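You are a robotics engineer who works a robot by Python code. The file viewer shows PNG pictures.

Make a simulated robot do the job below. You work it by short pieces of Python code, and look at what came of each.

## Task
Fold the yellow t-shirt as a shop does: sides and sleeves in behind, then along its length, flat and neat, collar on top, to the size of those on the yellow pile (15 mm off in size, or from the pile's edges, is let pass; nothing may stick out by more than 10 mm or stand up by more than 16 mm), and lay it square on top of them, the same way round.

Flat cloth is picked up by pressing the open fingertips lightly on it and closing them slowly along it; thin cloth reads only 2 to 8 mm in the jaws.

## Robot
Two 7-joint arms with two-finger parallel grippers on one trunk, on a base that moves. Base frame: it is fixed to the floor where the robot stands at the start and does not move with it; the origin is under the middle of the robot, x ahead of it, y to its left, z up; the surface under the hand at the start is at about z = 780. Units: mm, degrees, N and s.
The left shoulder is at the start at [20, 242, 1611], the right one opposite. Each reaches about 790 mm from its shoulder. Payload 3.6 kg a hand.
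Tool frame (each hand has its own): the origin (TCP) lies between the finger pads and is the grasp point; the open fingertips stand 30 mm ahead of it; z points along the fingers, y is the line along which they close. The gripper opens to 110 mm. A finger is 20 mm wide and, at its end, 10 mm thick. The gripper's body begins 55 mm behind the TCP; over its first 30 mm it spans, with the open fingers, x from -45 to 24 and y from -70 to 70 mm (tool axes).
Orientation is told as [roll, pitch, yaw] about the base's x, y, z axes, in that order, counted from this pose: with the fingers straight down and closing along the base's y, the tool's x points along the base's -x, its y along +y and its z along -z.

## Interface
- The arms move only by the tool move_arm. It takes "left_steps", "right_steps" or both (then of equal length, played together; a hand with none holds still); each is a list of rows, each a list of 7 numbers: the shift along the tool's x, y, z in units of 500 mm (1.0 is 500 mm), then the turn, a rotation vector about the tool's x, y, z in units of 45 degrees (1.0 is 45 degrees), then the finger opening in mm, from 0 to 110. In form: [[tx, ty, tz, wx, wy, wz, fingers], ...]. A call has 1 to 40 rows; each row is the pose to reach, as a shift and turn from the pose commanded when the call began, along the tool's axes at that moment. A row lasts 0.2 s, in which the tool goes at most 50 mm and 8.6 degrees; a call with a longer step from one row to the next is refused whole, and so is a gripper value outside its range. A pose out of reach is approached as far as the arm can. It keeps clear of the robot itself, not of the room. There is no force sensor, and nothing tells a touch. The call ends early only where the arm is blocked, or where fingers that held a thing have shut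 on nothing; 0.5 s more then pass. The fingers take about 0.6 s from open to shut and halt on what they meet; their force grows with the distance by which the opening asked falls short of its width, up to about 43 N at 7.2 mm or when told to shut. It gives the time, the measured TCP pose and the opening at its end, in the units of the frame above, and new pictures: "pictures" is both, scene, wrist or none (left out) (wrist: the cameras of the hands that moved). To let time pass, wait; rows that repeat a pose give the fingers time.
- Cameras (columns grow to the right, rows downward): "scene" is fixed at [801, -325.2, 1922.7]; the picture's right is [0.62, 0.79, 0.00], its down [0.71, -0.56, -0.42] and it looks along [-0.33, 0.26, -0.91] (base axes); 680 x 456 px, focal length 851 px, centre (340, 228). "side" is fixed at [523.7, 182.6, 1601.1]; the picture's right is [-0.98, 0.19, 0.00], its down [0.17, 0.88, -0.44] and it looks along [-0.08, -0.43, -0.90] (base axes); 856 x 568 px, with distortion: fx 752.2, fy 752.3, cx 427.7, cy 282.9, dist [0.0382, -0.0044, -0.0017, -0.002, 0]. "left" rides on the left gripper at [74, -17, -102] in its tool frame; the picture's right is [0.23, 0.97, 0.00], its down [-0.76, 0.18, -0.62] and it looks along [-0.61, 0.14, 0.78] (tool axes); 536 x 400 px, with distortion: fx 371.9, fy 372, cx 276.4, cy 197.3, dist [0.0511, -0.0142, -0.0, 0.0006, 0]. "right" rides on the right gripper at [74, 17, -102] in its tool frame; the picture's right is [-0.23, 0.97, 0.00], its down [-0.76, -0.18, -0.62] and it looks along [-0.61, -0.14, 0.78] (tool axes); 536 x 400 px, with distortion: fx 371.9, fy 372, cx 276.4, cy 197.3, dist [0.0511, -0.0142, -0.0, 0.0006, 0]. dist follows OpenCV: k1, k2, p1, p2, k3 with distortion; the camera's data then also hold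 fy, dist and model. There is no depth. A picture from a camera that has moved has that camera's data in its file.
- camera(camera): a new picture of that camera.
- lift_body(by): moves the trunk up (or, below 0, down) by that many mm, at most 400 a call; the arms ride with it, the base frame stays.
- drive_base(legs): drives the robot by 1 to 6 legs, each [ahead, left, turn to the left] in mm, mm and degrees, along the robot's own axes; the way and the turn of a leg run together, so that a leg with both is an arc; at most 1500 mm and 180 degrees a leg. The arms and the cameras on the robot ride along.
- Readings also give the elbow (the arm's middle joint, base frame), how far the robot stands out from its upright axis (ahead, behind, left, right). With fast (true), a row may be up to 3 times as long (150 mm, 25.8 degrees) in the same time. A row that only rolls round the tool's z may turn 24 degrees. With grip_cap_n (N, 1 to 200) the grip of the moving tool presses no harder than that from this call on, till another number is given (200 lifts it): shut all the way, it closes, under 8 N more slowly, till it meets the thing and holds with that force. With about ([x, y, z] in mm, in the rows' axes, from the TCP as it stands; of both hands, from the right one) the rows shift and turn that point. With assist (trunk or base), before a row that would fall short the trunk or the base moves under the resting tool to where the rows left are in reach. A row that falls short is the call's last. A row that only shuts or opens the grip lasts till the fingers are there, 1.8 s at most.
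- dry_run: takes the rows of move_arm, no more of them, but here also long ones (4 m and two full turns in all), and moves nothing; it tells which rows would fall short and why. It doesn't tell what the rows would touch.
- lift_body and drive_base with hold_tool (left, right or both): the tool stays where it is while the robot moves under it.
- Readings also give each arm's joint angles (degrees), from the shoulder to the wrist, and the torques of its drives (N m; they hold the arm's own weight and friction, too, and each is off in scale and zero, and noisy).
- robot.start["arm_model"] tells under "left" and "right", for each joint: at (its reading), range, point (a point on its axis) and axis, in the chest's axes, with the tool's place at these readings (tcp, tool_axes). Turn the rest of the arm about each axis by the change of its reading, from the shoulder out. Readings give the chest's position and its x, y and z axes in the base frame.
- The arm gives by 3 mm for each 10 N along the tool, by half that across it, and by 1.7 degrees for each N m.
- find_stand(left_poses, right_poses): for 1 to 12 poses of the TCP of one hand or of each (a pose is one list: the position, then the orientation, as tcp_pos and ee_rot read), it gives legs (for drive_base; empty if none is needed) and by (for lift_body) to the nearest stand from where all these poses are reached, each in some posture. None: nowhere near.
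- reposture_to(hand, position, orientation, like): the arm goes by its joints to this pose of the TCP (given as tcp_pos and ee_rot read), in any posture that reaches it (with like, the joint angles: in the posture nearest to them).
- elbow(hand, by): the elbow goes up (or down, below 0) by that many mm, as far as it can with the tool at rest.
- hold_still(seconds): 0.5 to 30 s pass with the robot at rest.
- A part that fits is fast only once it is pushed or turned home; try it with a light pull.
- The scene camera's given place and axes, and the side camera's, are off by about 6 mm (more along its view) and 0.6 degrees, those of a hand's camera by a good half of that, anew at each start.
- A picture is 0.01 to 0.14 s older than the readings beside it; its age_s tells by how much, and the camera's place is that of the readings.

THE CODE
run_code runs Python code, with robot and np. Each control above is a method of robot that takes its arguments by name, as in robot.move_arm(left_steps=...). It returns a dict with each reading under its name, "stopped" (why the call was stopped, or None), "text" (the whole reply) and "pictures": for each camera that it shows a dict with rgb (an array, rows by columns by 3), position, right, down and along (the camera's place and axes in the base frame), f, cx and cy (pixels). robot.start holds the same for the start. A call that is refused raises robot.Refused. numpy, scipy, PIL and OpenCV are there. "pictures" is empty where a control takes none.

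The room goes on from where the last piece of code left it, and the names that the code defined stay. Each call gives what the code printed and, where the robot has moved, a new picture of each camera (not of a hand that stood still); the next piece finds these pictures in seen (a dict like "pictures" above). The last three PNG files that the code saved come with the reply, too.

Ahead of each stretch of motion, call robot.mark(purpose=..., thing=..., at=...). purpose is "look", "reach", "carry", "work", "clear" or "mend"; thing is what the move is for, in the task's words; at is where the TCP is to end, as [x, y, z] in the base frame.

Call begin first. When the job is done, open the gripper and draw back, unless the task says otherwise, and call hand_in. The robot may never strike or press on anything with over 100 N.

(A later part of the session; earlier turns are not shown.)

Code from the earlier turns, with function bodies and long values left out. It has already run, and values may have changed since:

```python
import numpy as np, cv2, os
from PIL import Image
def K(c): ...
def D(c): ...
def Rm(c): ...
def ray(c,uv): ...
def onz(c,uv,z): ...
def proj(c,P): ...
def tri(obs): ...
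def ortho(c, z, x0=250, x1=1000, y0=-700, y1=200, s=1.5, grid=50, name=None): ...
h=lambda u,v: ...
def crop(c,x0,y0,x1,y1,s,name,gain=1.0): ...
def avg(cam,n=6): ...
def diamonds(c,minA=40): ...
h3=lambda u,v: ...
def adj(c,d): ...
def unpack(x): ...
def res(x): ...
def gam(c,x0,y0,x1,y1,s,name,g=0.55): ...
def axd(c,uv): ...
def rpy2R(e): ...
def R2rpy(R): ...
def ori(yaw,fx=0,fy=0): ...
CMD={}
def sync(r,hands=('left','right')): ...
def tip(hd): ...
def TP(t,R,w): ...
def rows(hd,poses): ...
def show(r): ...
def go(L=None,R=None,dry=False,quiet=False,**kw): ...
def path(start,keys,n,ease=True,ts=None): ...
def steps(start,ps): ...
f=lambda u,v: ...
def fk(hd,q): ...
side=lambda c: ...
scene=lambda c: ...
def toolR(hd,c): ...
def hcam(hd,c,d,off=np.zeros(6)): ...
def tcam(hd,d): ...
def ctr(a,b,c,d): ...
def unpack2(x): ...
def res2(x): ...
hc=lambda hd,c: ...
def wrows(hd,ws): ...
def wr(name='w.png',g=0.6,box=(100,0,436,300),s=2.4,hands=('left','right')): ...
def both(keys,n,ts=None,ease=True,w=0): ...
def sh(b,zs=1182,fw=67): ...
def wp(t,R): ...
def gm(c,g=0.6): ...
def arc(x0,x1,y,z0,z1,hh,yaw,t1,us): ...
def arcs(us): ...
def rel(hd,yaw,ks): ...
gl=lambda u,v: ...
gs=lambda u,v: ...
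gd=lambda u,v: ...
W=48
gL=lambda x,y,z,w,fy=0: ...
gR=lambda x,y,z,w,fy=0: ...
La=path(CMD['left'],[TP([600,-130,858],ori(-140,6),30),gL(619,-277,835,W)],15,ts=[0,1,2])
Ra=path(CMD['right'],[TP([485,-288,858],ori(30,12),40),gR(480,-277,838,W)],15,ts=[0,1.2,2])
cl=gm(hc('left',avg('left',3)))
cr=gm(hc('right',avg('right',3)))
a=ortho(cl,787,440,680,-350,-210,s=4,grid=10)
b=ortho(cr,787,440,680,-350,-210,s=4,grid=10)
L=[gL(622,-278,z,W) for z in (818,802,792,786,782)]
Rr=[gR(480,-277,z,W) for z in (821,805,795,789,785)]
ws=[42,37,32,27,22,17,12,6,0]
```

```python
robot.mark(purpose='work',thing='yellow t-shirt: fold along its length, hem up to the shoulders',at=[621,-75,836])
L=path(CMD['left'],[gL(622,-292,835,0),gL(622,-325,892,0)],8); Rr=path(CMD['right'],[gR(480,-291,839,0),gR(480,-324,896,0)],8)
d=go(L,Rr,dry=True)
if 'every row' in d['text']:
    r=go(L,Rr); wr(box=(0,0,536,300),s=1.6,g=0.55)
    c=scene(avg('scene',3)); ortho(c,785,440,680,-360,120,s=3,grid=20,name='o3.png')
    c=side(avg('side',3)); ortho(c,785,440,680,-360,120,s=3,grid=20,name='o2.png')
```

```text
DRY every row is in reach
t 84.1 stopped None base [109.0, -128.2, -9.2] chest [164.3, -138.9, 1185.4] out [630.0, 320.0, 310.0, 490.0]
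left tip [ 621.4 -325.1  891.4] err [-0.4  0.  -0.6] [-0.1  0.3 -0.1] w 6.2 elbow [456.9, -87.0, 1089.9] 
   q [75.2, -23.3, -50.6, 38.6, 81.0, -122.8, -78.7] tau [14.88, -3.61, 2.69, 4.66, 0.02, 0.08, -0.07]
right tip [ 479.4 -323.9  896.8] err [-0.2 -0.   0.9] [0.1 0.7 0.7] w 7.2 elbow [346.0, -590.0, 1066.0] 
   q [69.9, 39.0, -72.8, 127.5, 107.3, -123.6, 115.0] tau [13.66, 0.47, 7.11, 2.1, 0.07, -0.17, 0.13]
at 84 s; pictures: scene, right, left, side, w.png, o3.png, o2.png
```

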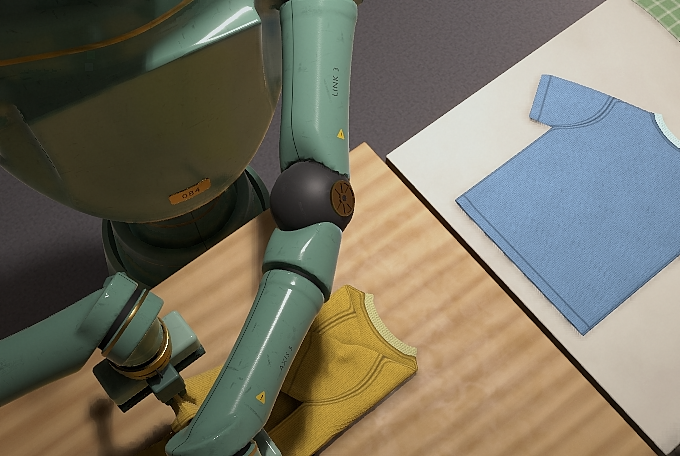

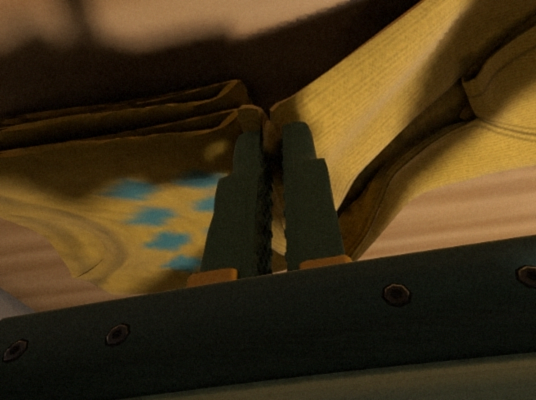

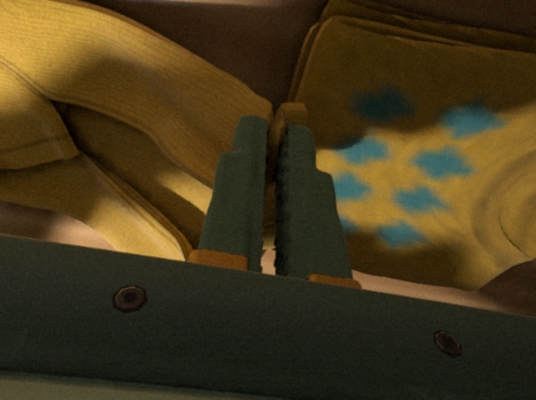

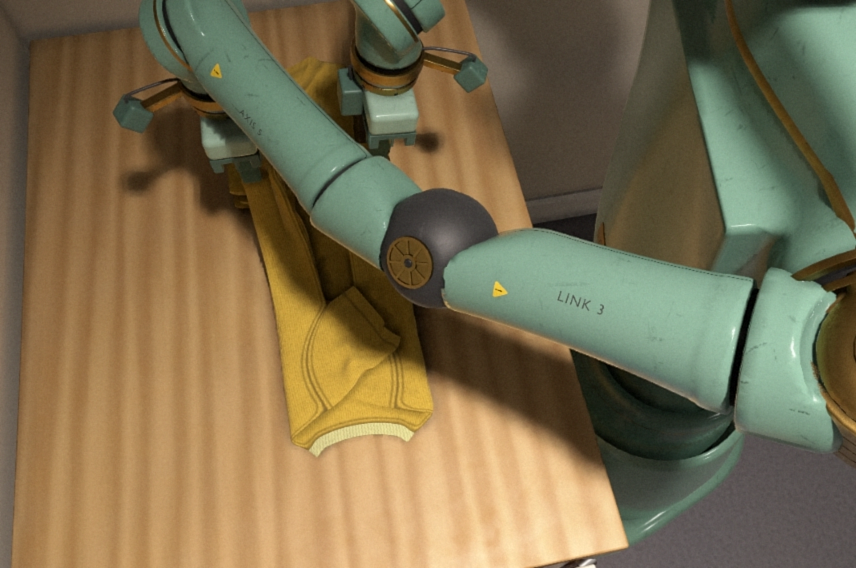

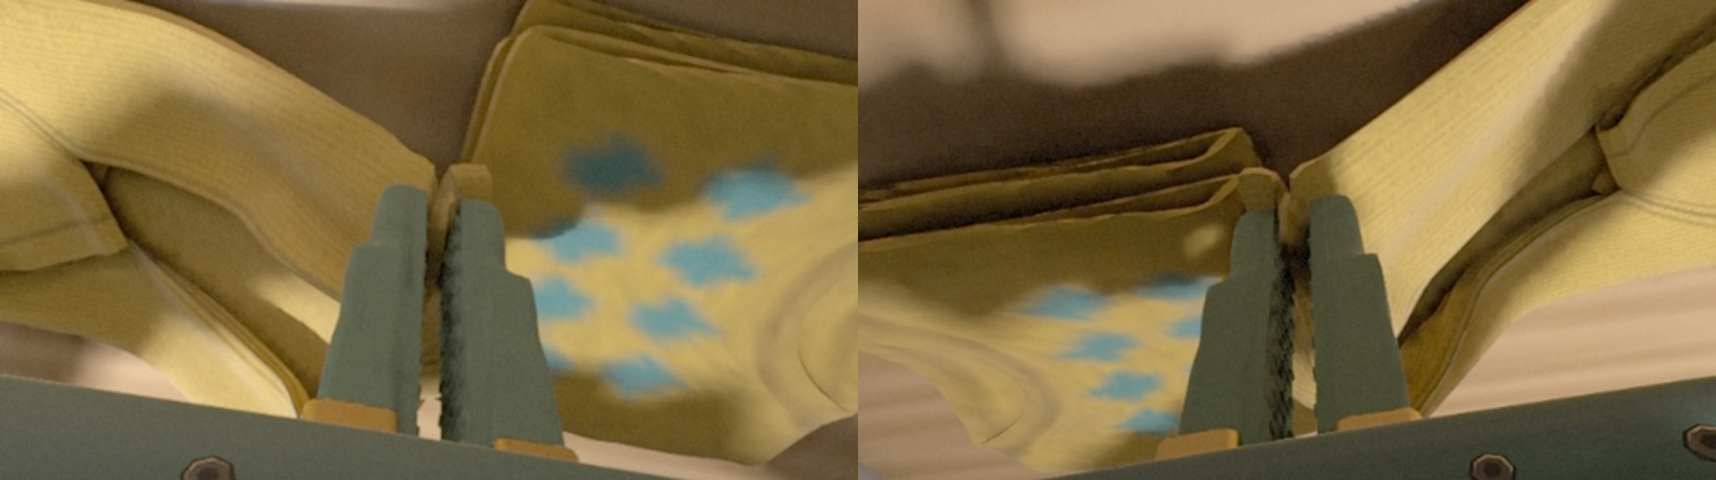

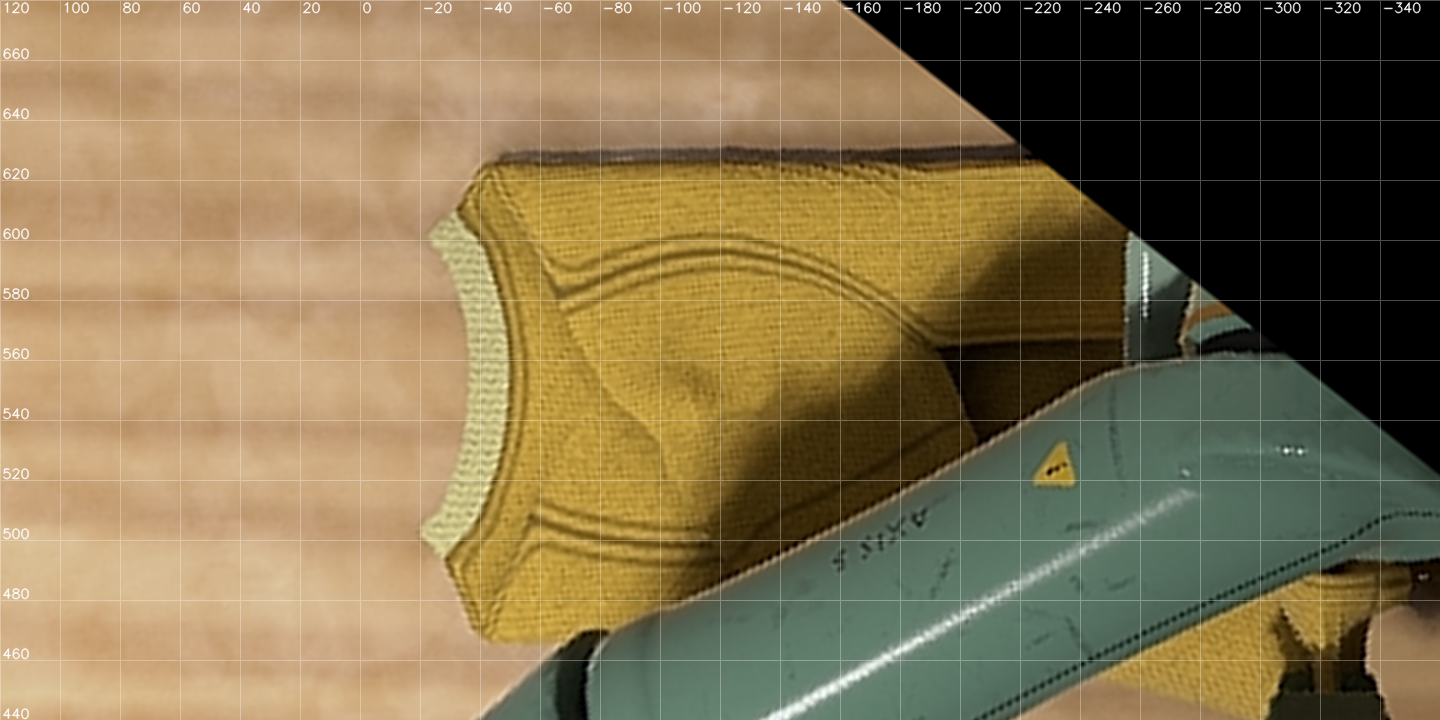

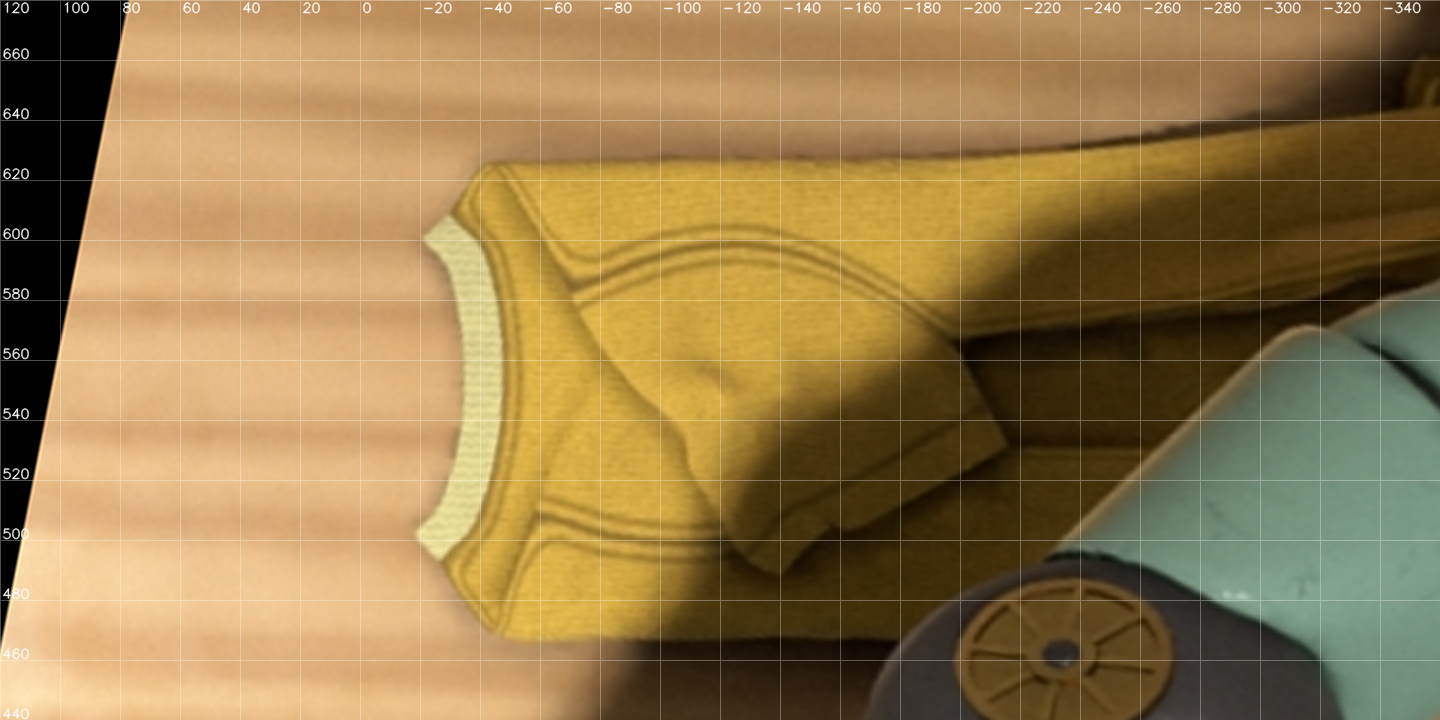

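```python
ks=[(-275,908,-2,0),(-220,910,-6,-1),(-160,892,-11,-2),(-115,852,-16,-3),(-96,824,-19,-3.5),(-89,809,-20,-3.5)]
L=path(CMD['left'],[gL(622+dx,y,z,0,f) for y,z,f,dx in ks],18); Rr=path(CMD['right'],[gR(480+dx,y+1,z+4,0,f) for y,z,f,dx in ks],18)
d=go(L,Rr,dry=True)
if 'every row' in d['text']:
    r=go(L,Rr); wr(box=(0,0,536,300),s=1.6,g=0.55)
    c=scene(avg('scene',3)); ortho(c,792,440,680,-300,40,s=4,grid=20,name='o3.png')
    c=side(avg('side',3)); ortho(c,792,440,680,-300,40,s=4,grid=20,name='o2.png')
```

```text
DRY every row is in reach
t 88.5 stopped None base [109.0, -128.2, -9.2] chest [164.1, -138.7, 1185.6] out [580.0, 320.0, 410.0, 310.0]
left tip [617.6 -88.1 808.2] err [-0.9  0.8 -0.8] [0.2 0.  0.2] w 6.2 elbow [402.1, 162.0, 934.8] 
   q [37.8, 20.1, -30.6, 96.5, 88.2, -119.9, -92.9] tau [11.77, 1.63, 4.21, 4.79, 0.22, 0.2, -0.05]
right tip [474.  -87.9 813.5] err [-2.3 -0.   0.6] [0.1 0.5 0.4] w 7.0 elbow [422.0, -299.0, 1063.0] 
   q [74.8, -18.3, -100.3, 78.5, 107.9, -130.0, 136.9] tau [13.26, -4.41, 6.8, 2.65, 0.1, -0.35, 0.14]
at 88 s; pictures: scene, right, left, side, w.png, o3.png, o2.png
```

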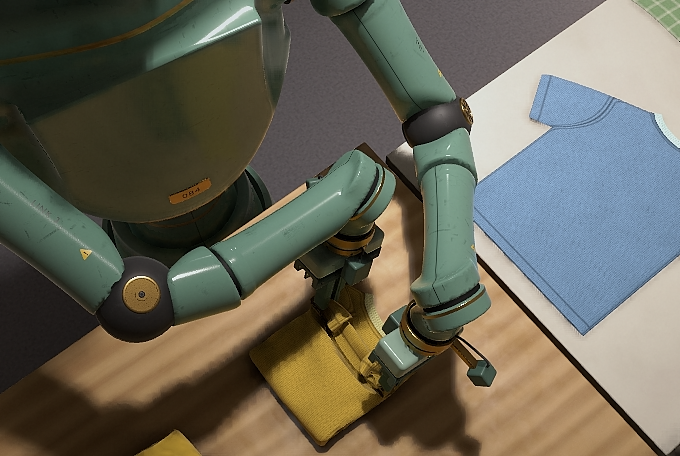

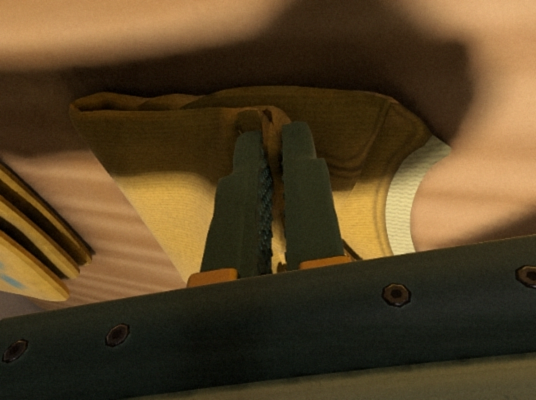

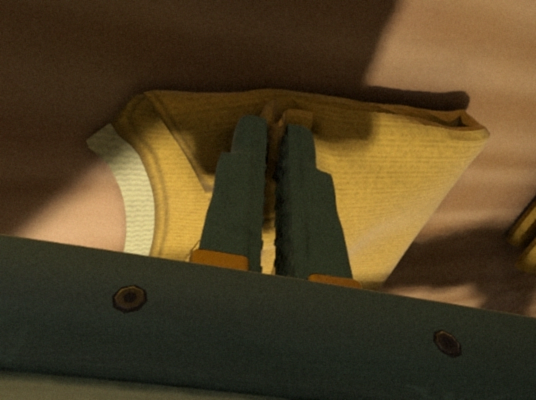

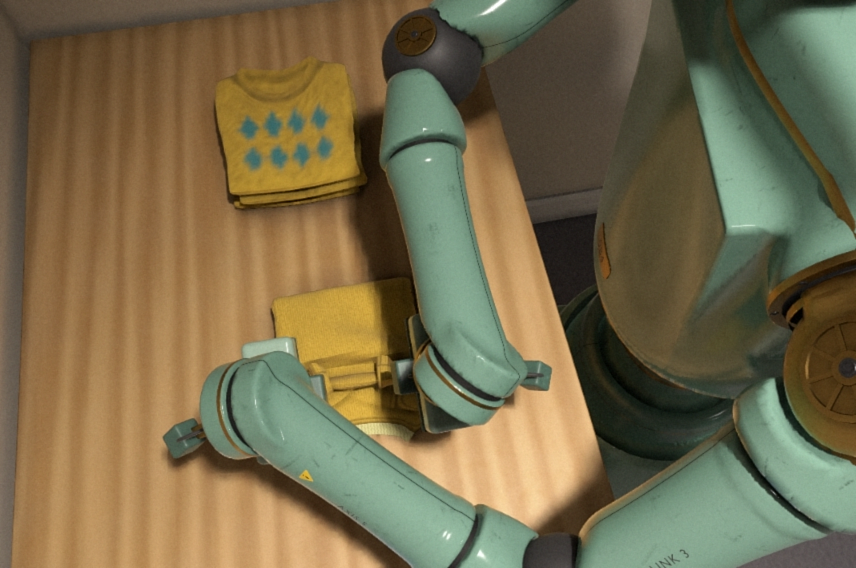

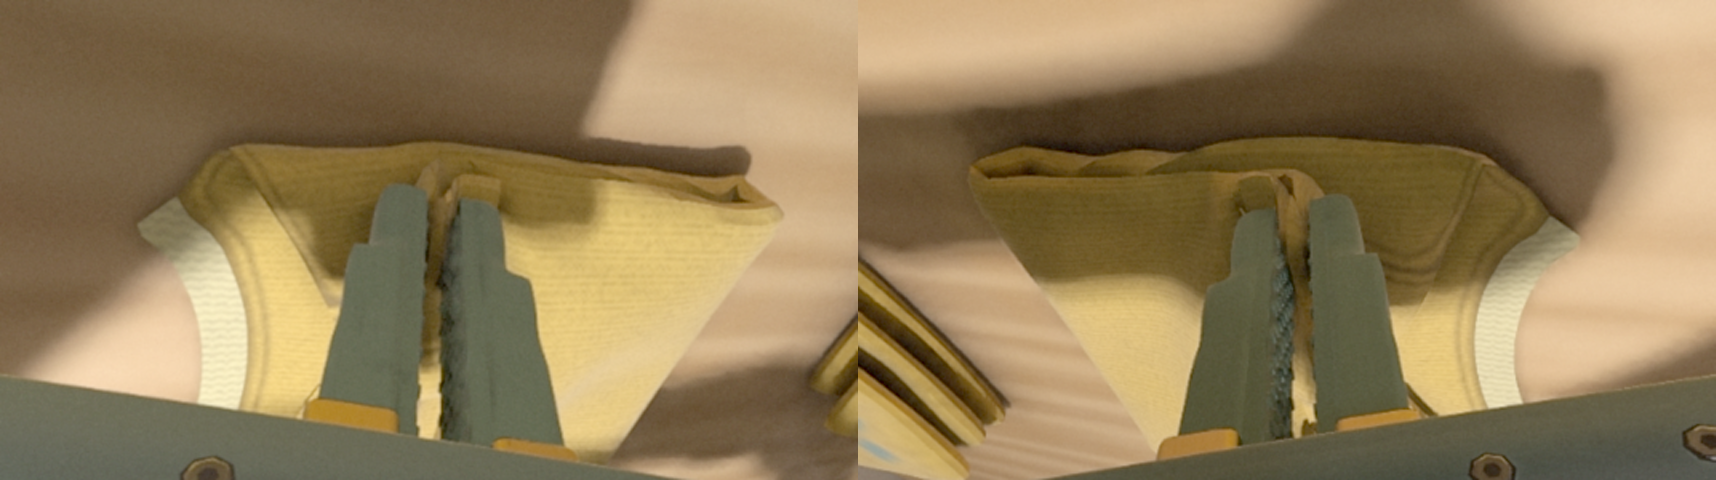

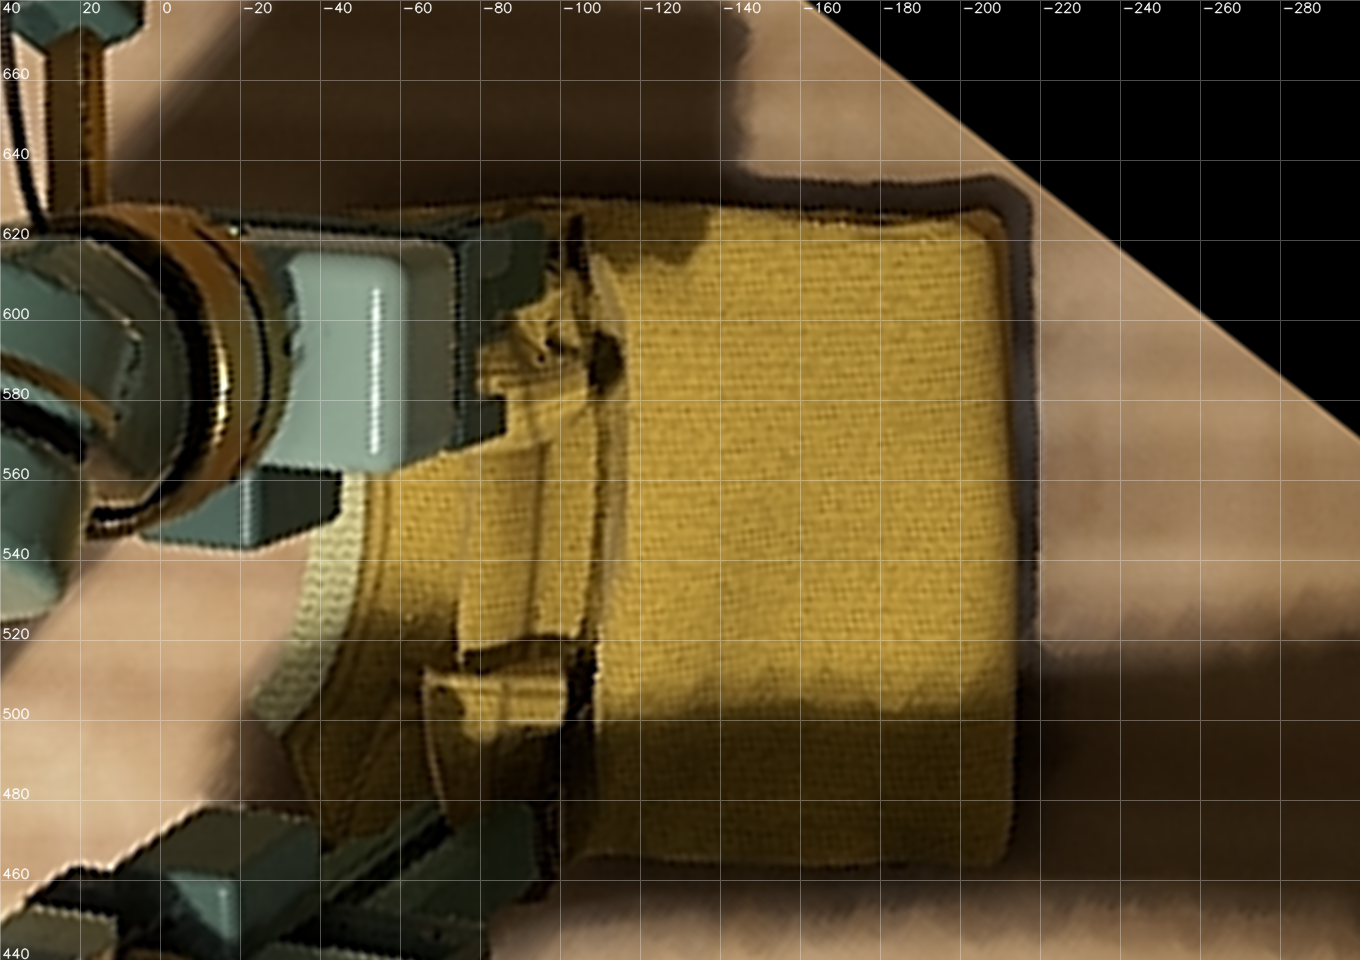

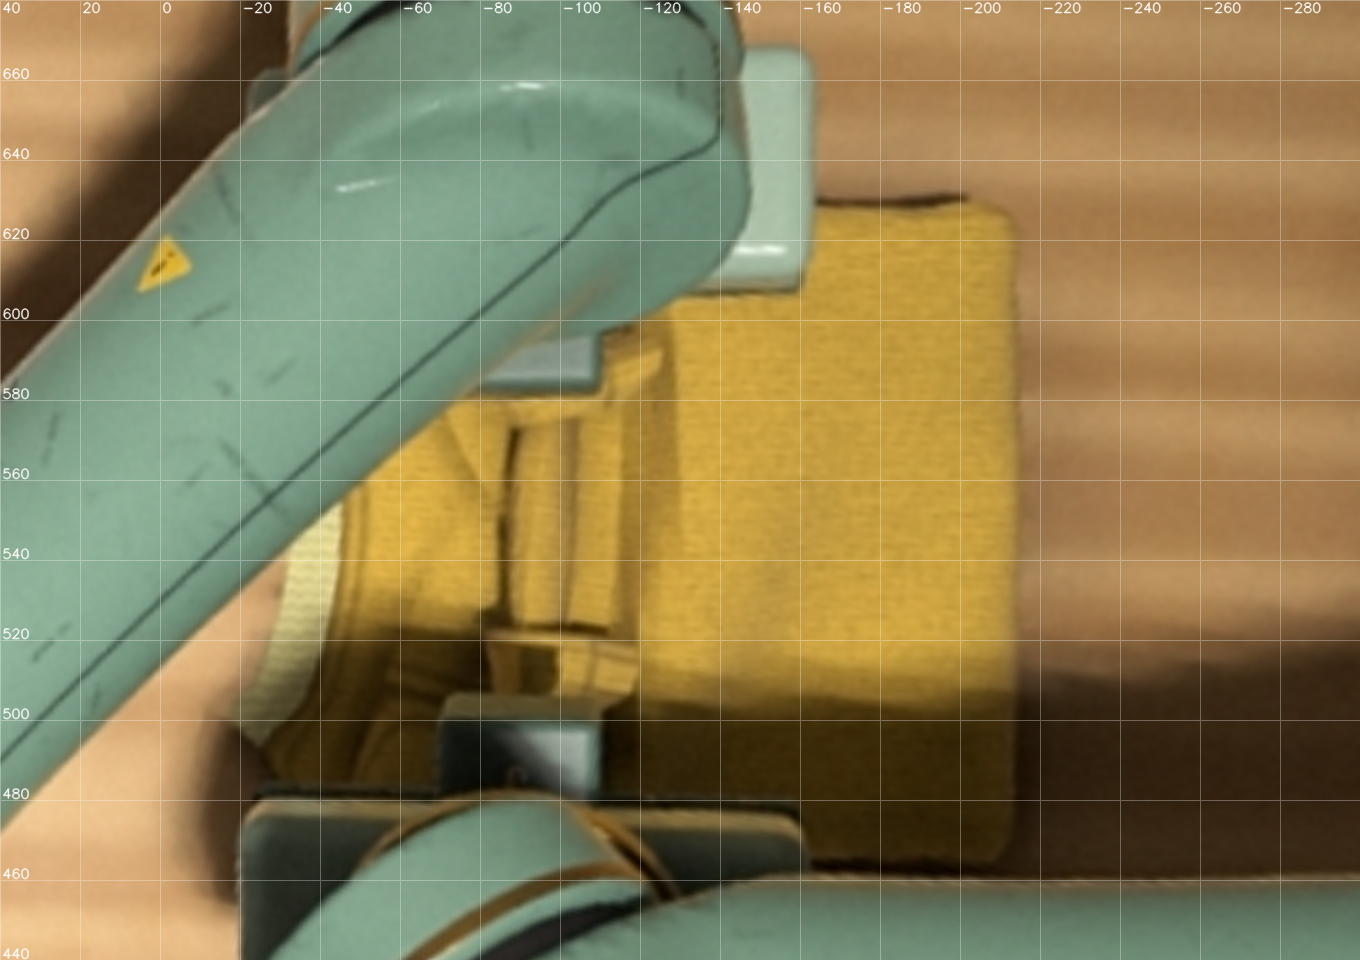

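```python
robot.mark(purpose='clear',thing='yellow t-shirt, length fold',at=[618,-100,895])
tl,tr_=tip('left'),tip('right')
ks=[((0,0,1),-20,14),((0,1,2),-20,24),((0,8,8),-18,28),((0,14,20),-15,30),((0,12,38),-11,34),((0,-5,56),-7,40)]
L=[gL(*(tl+d),w,f) for d,f,w in ks]; Rr=[gR(*(tr_+d),w,f) for d,f,w in ks]
d=go(L,Rr,dry=True)
if 'every row' in d['text']:
    r=go(L,Rr); wr(box=(0,0,536,300),s=1.6,g=0.55)
    c=scene(avg('scene',3)); ortho(c,795,440,680,-300,40,s=4,grid=20,name='o3.png')
    c=side(avg('side',3)); ortho(c,795,440,680,-300,40,s=4,grid=20,name='o2.png')
```

```text
DRY every row is in reach
t 95.0 stopped None base [109.0, -128.2, -9.2] chest [164.2, -138.6, 1185.1] out [590.0, 320.0, 410.0, 300.0]
left tip [617.5 -93.3 864.5] err [-1.   0.5 -0.5] [0.3 0.1 0.2] w 40.2 elbow [458.0, 152.9, 984.9] 
   q [53.3, 21.1, -44.6, 97.5, 104.2, -138.5, -66.8] tau [13.65, 0.06, 4.93, 3.68, 0.12, 0.07, -0.12]
right tip [474.8 -93.2 870.3] err [-1.6 -0.2  1.3] [0.  0.2 0.7] w 40.0 elbow [438.9, -355.9, 1075.9] 
   q [78.3, -7.7, -90.8, 96.4, 107.6, -126.7, 137.5] tau [13.49, -3.39, 7.29, 1.85, 0.16, -0.28, 0.12]
at 95 s; pictures: scene, right, left, side, w.png, o3.png, o2.png
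```

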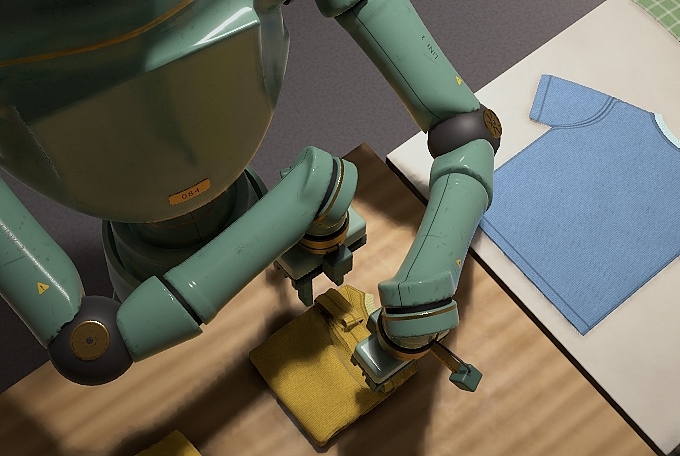

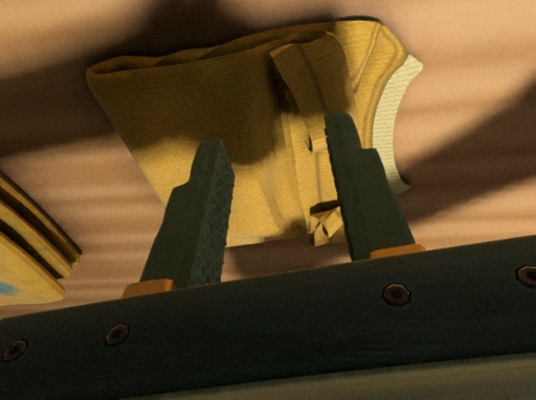

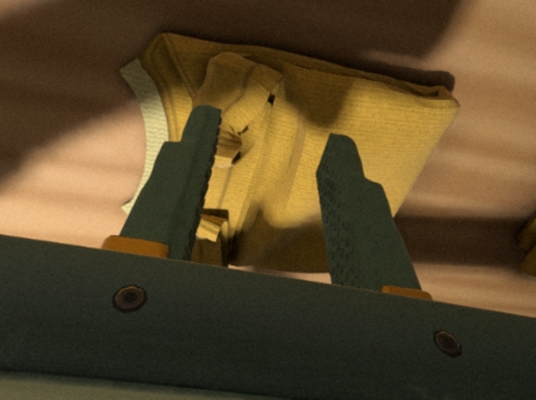

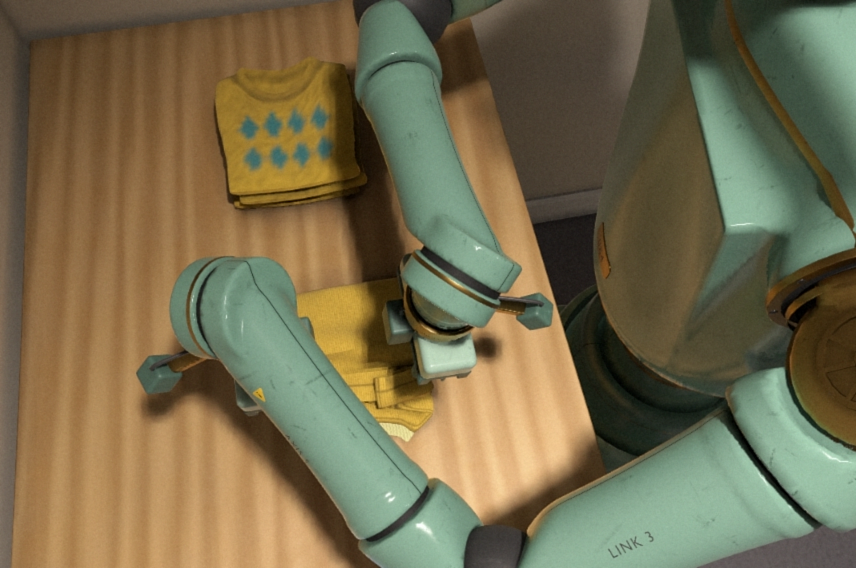

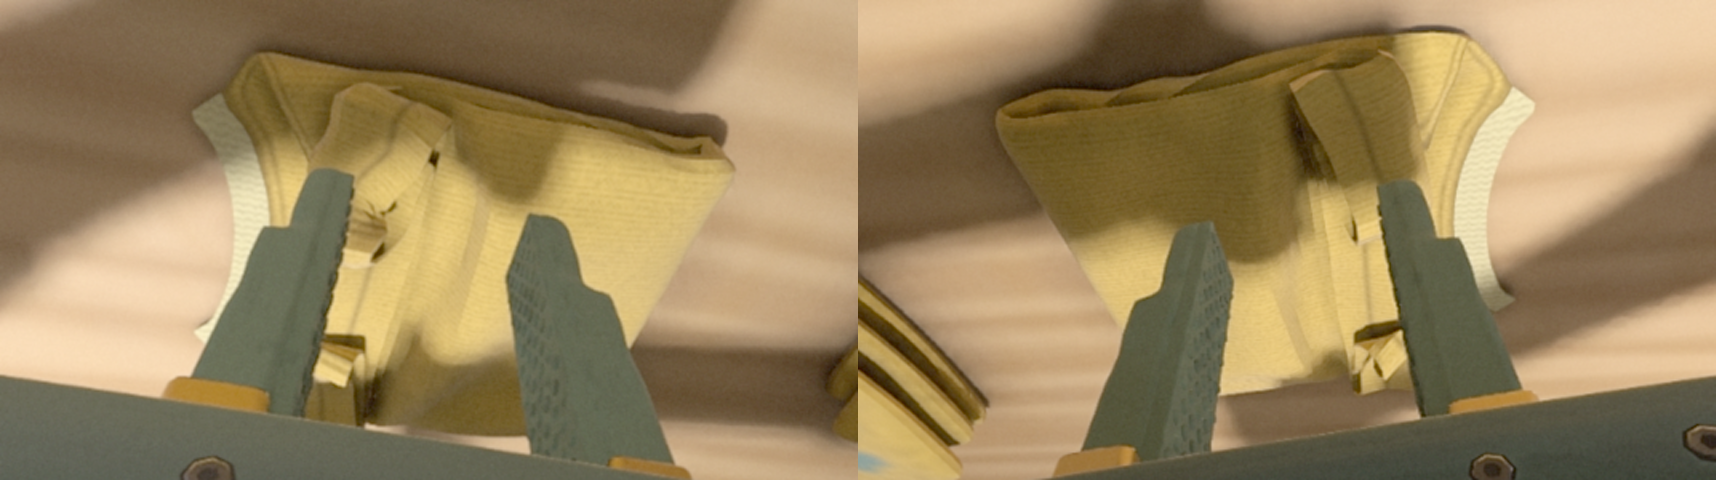

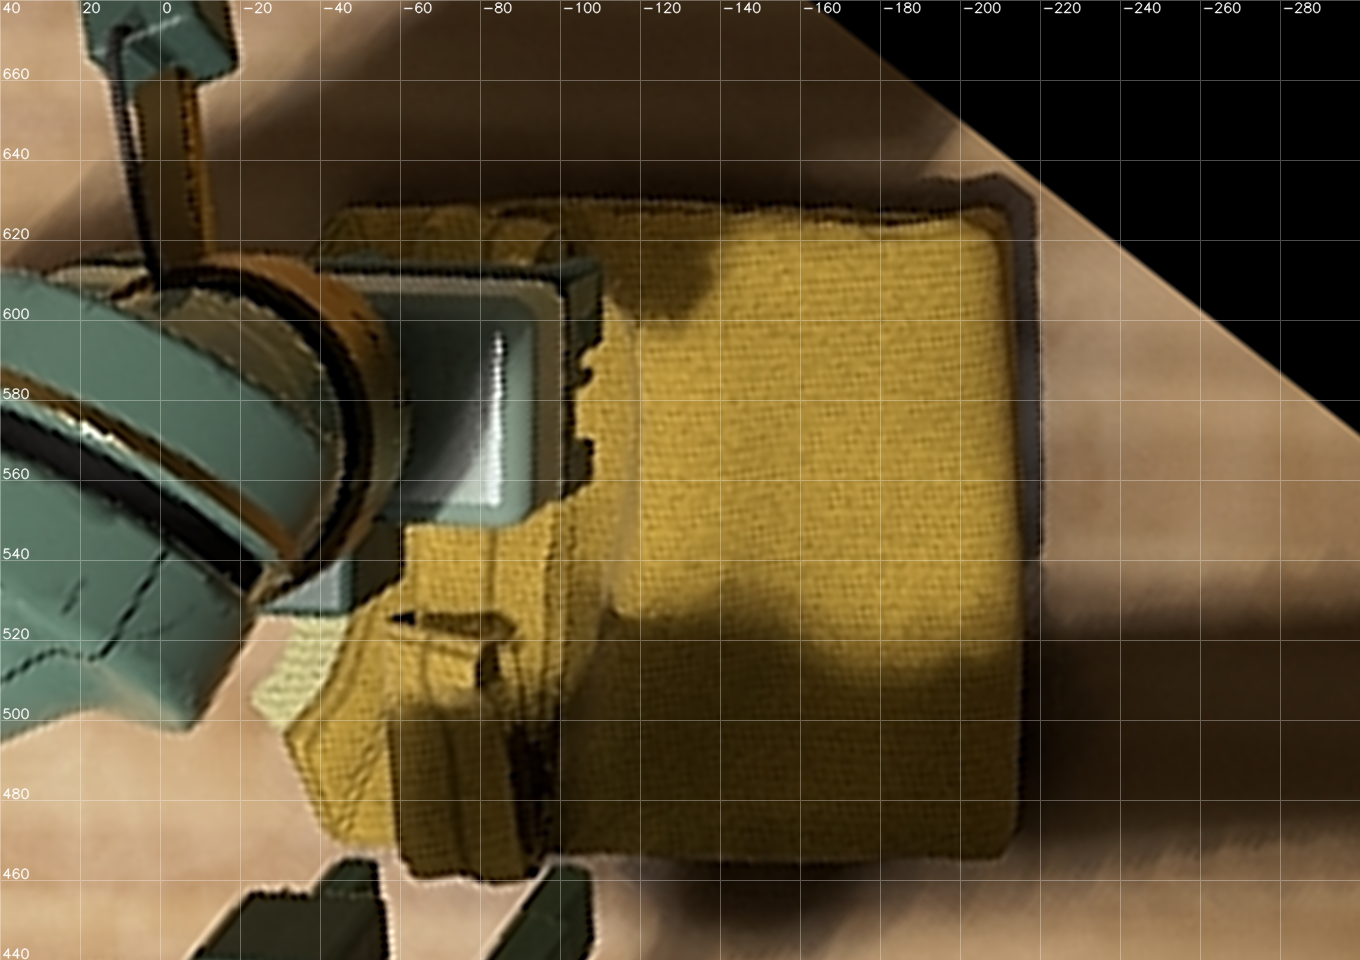

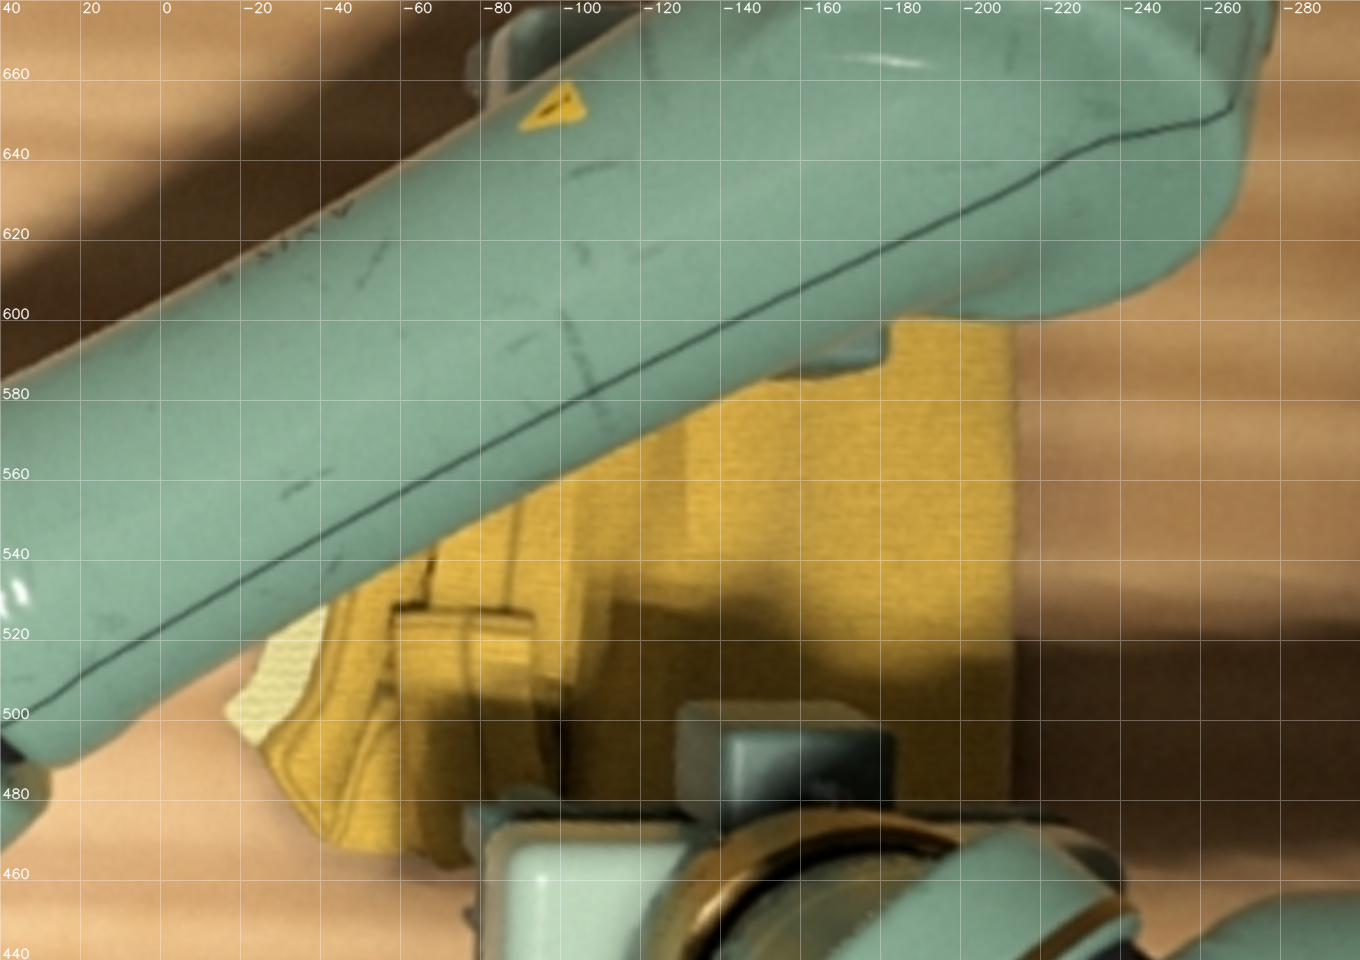

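```python
B={'left':hc('left',avg('left',6)),'right':hc('right',avg('right',6)),'scene':scene(avg('scene',6)),'side':side(avg('side',6))}
ims=[]
for z in (800,808,816):
    row=[ortho(gm(B[k]),z,450,650,-150,-10,s=2.6,grid=20) for k in ('left','right','scene','side')]
    ims.append(np.hstack(row))
Image.fromarray(np.vstack(ims)).save('o1.png')
gam(B['left'],100,20,340,280,4.5,'g1.png',0.6); gam(B['right'],200,0,440,260,4.5,'g2.png',0.6)
```

```text
at 95 s; pictures: o1.png, g1.png, g2.png
```

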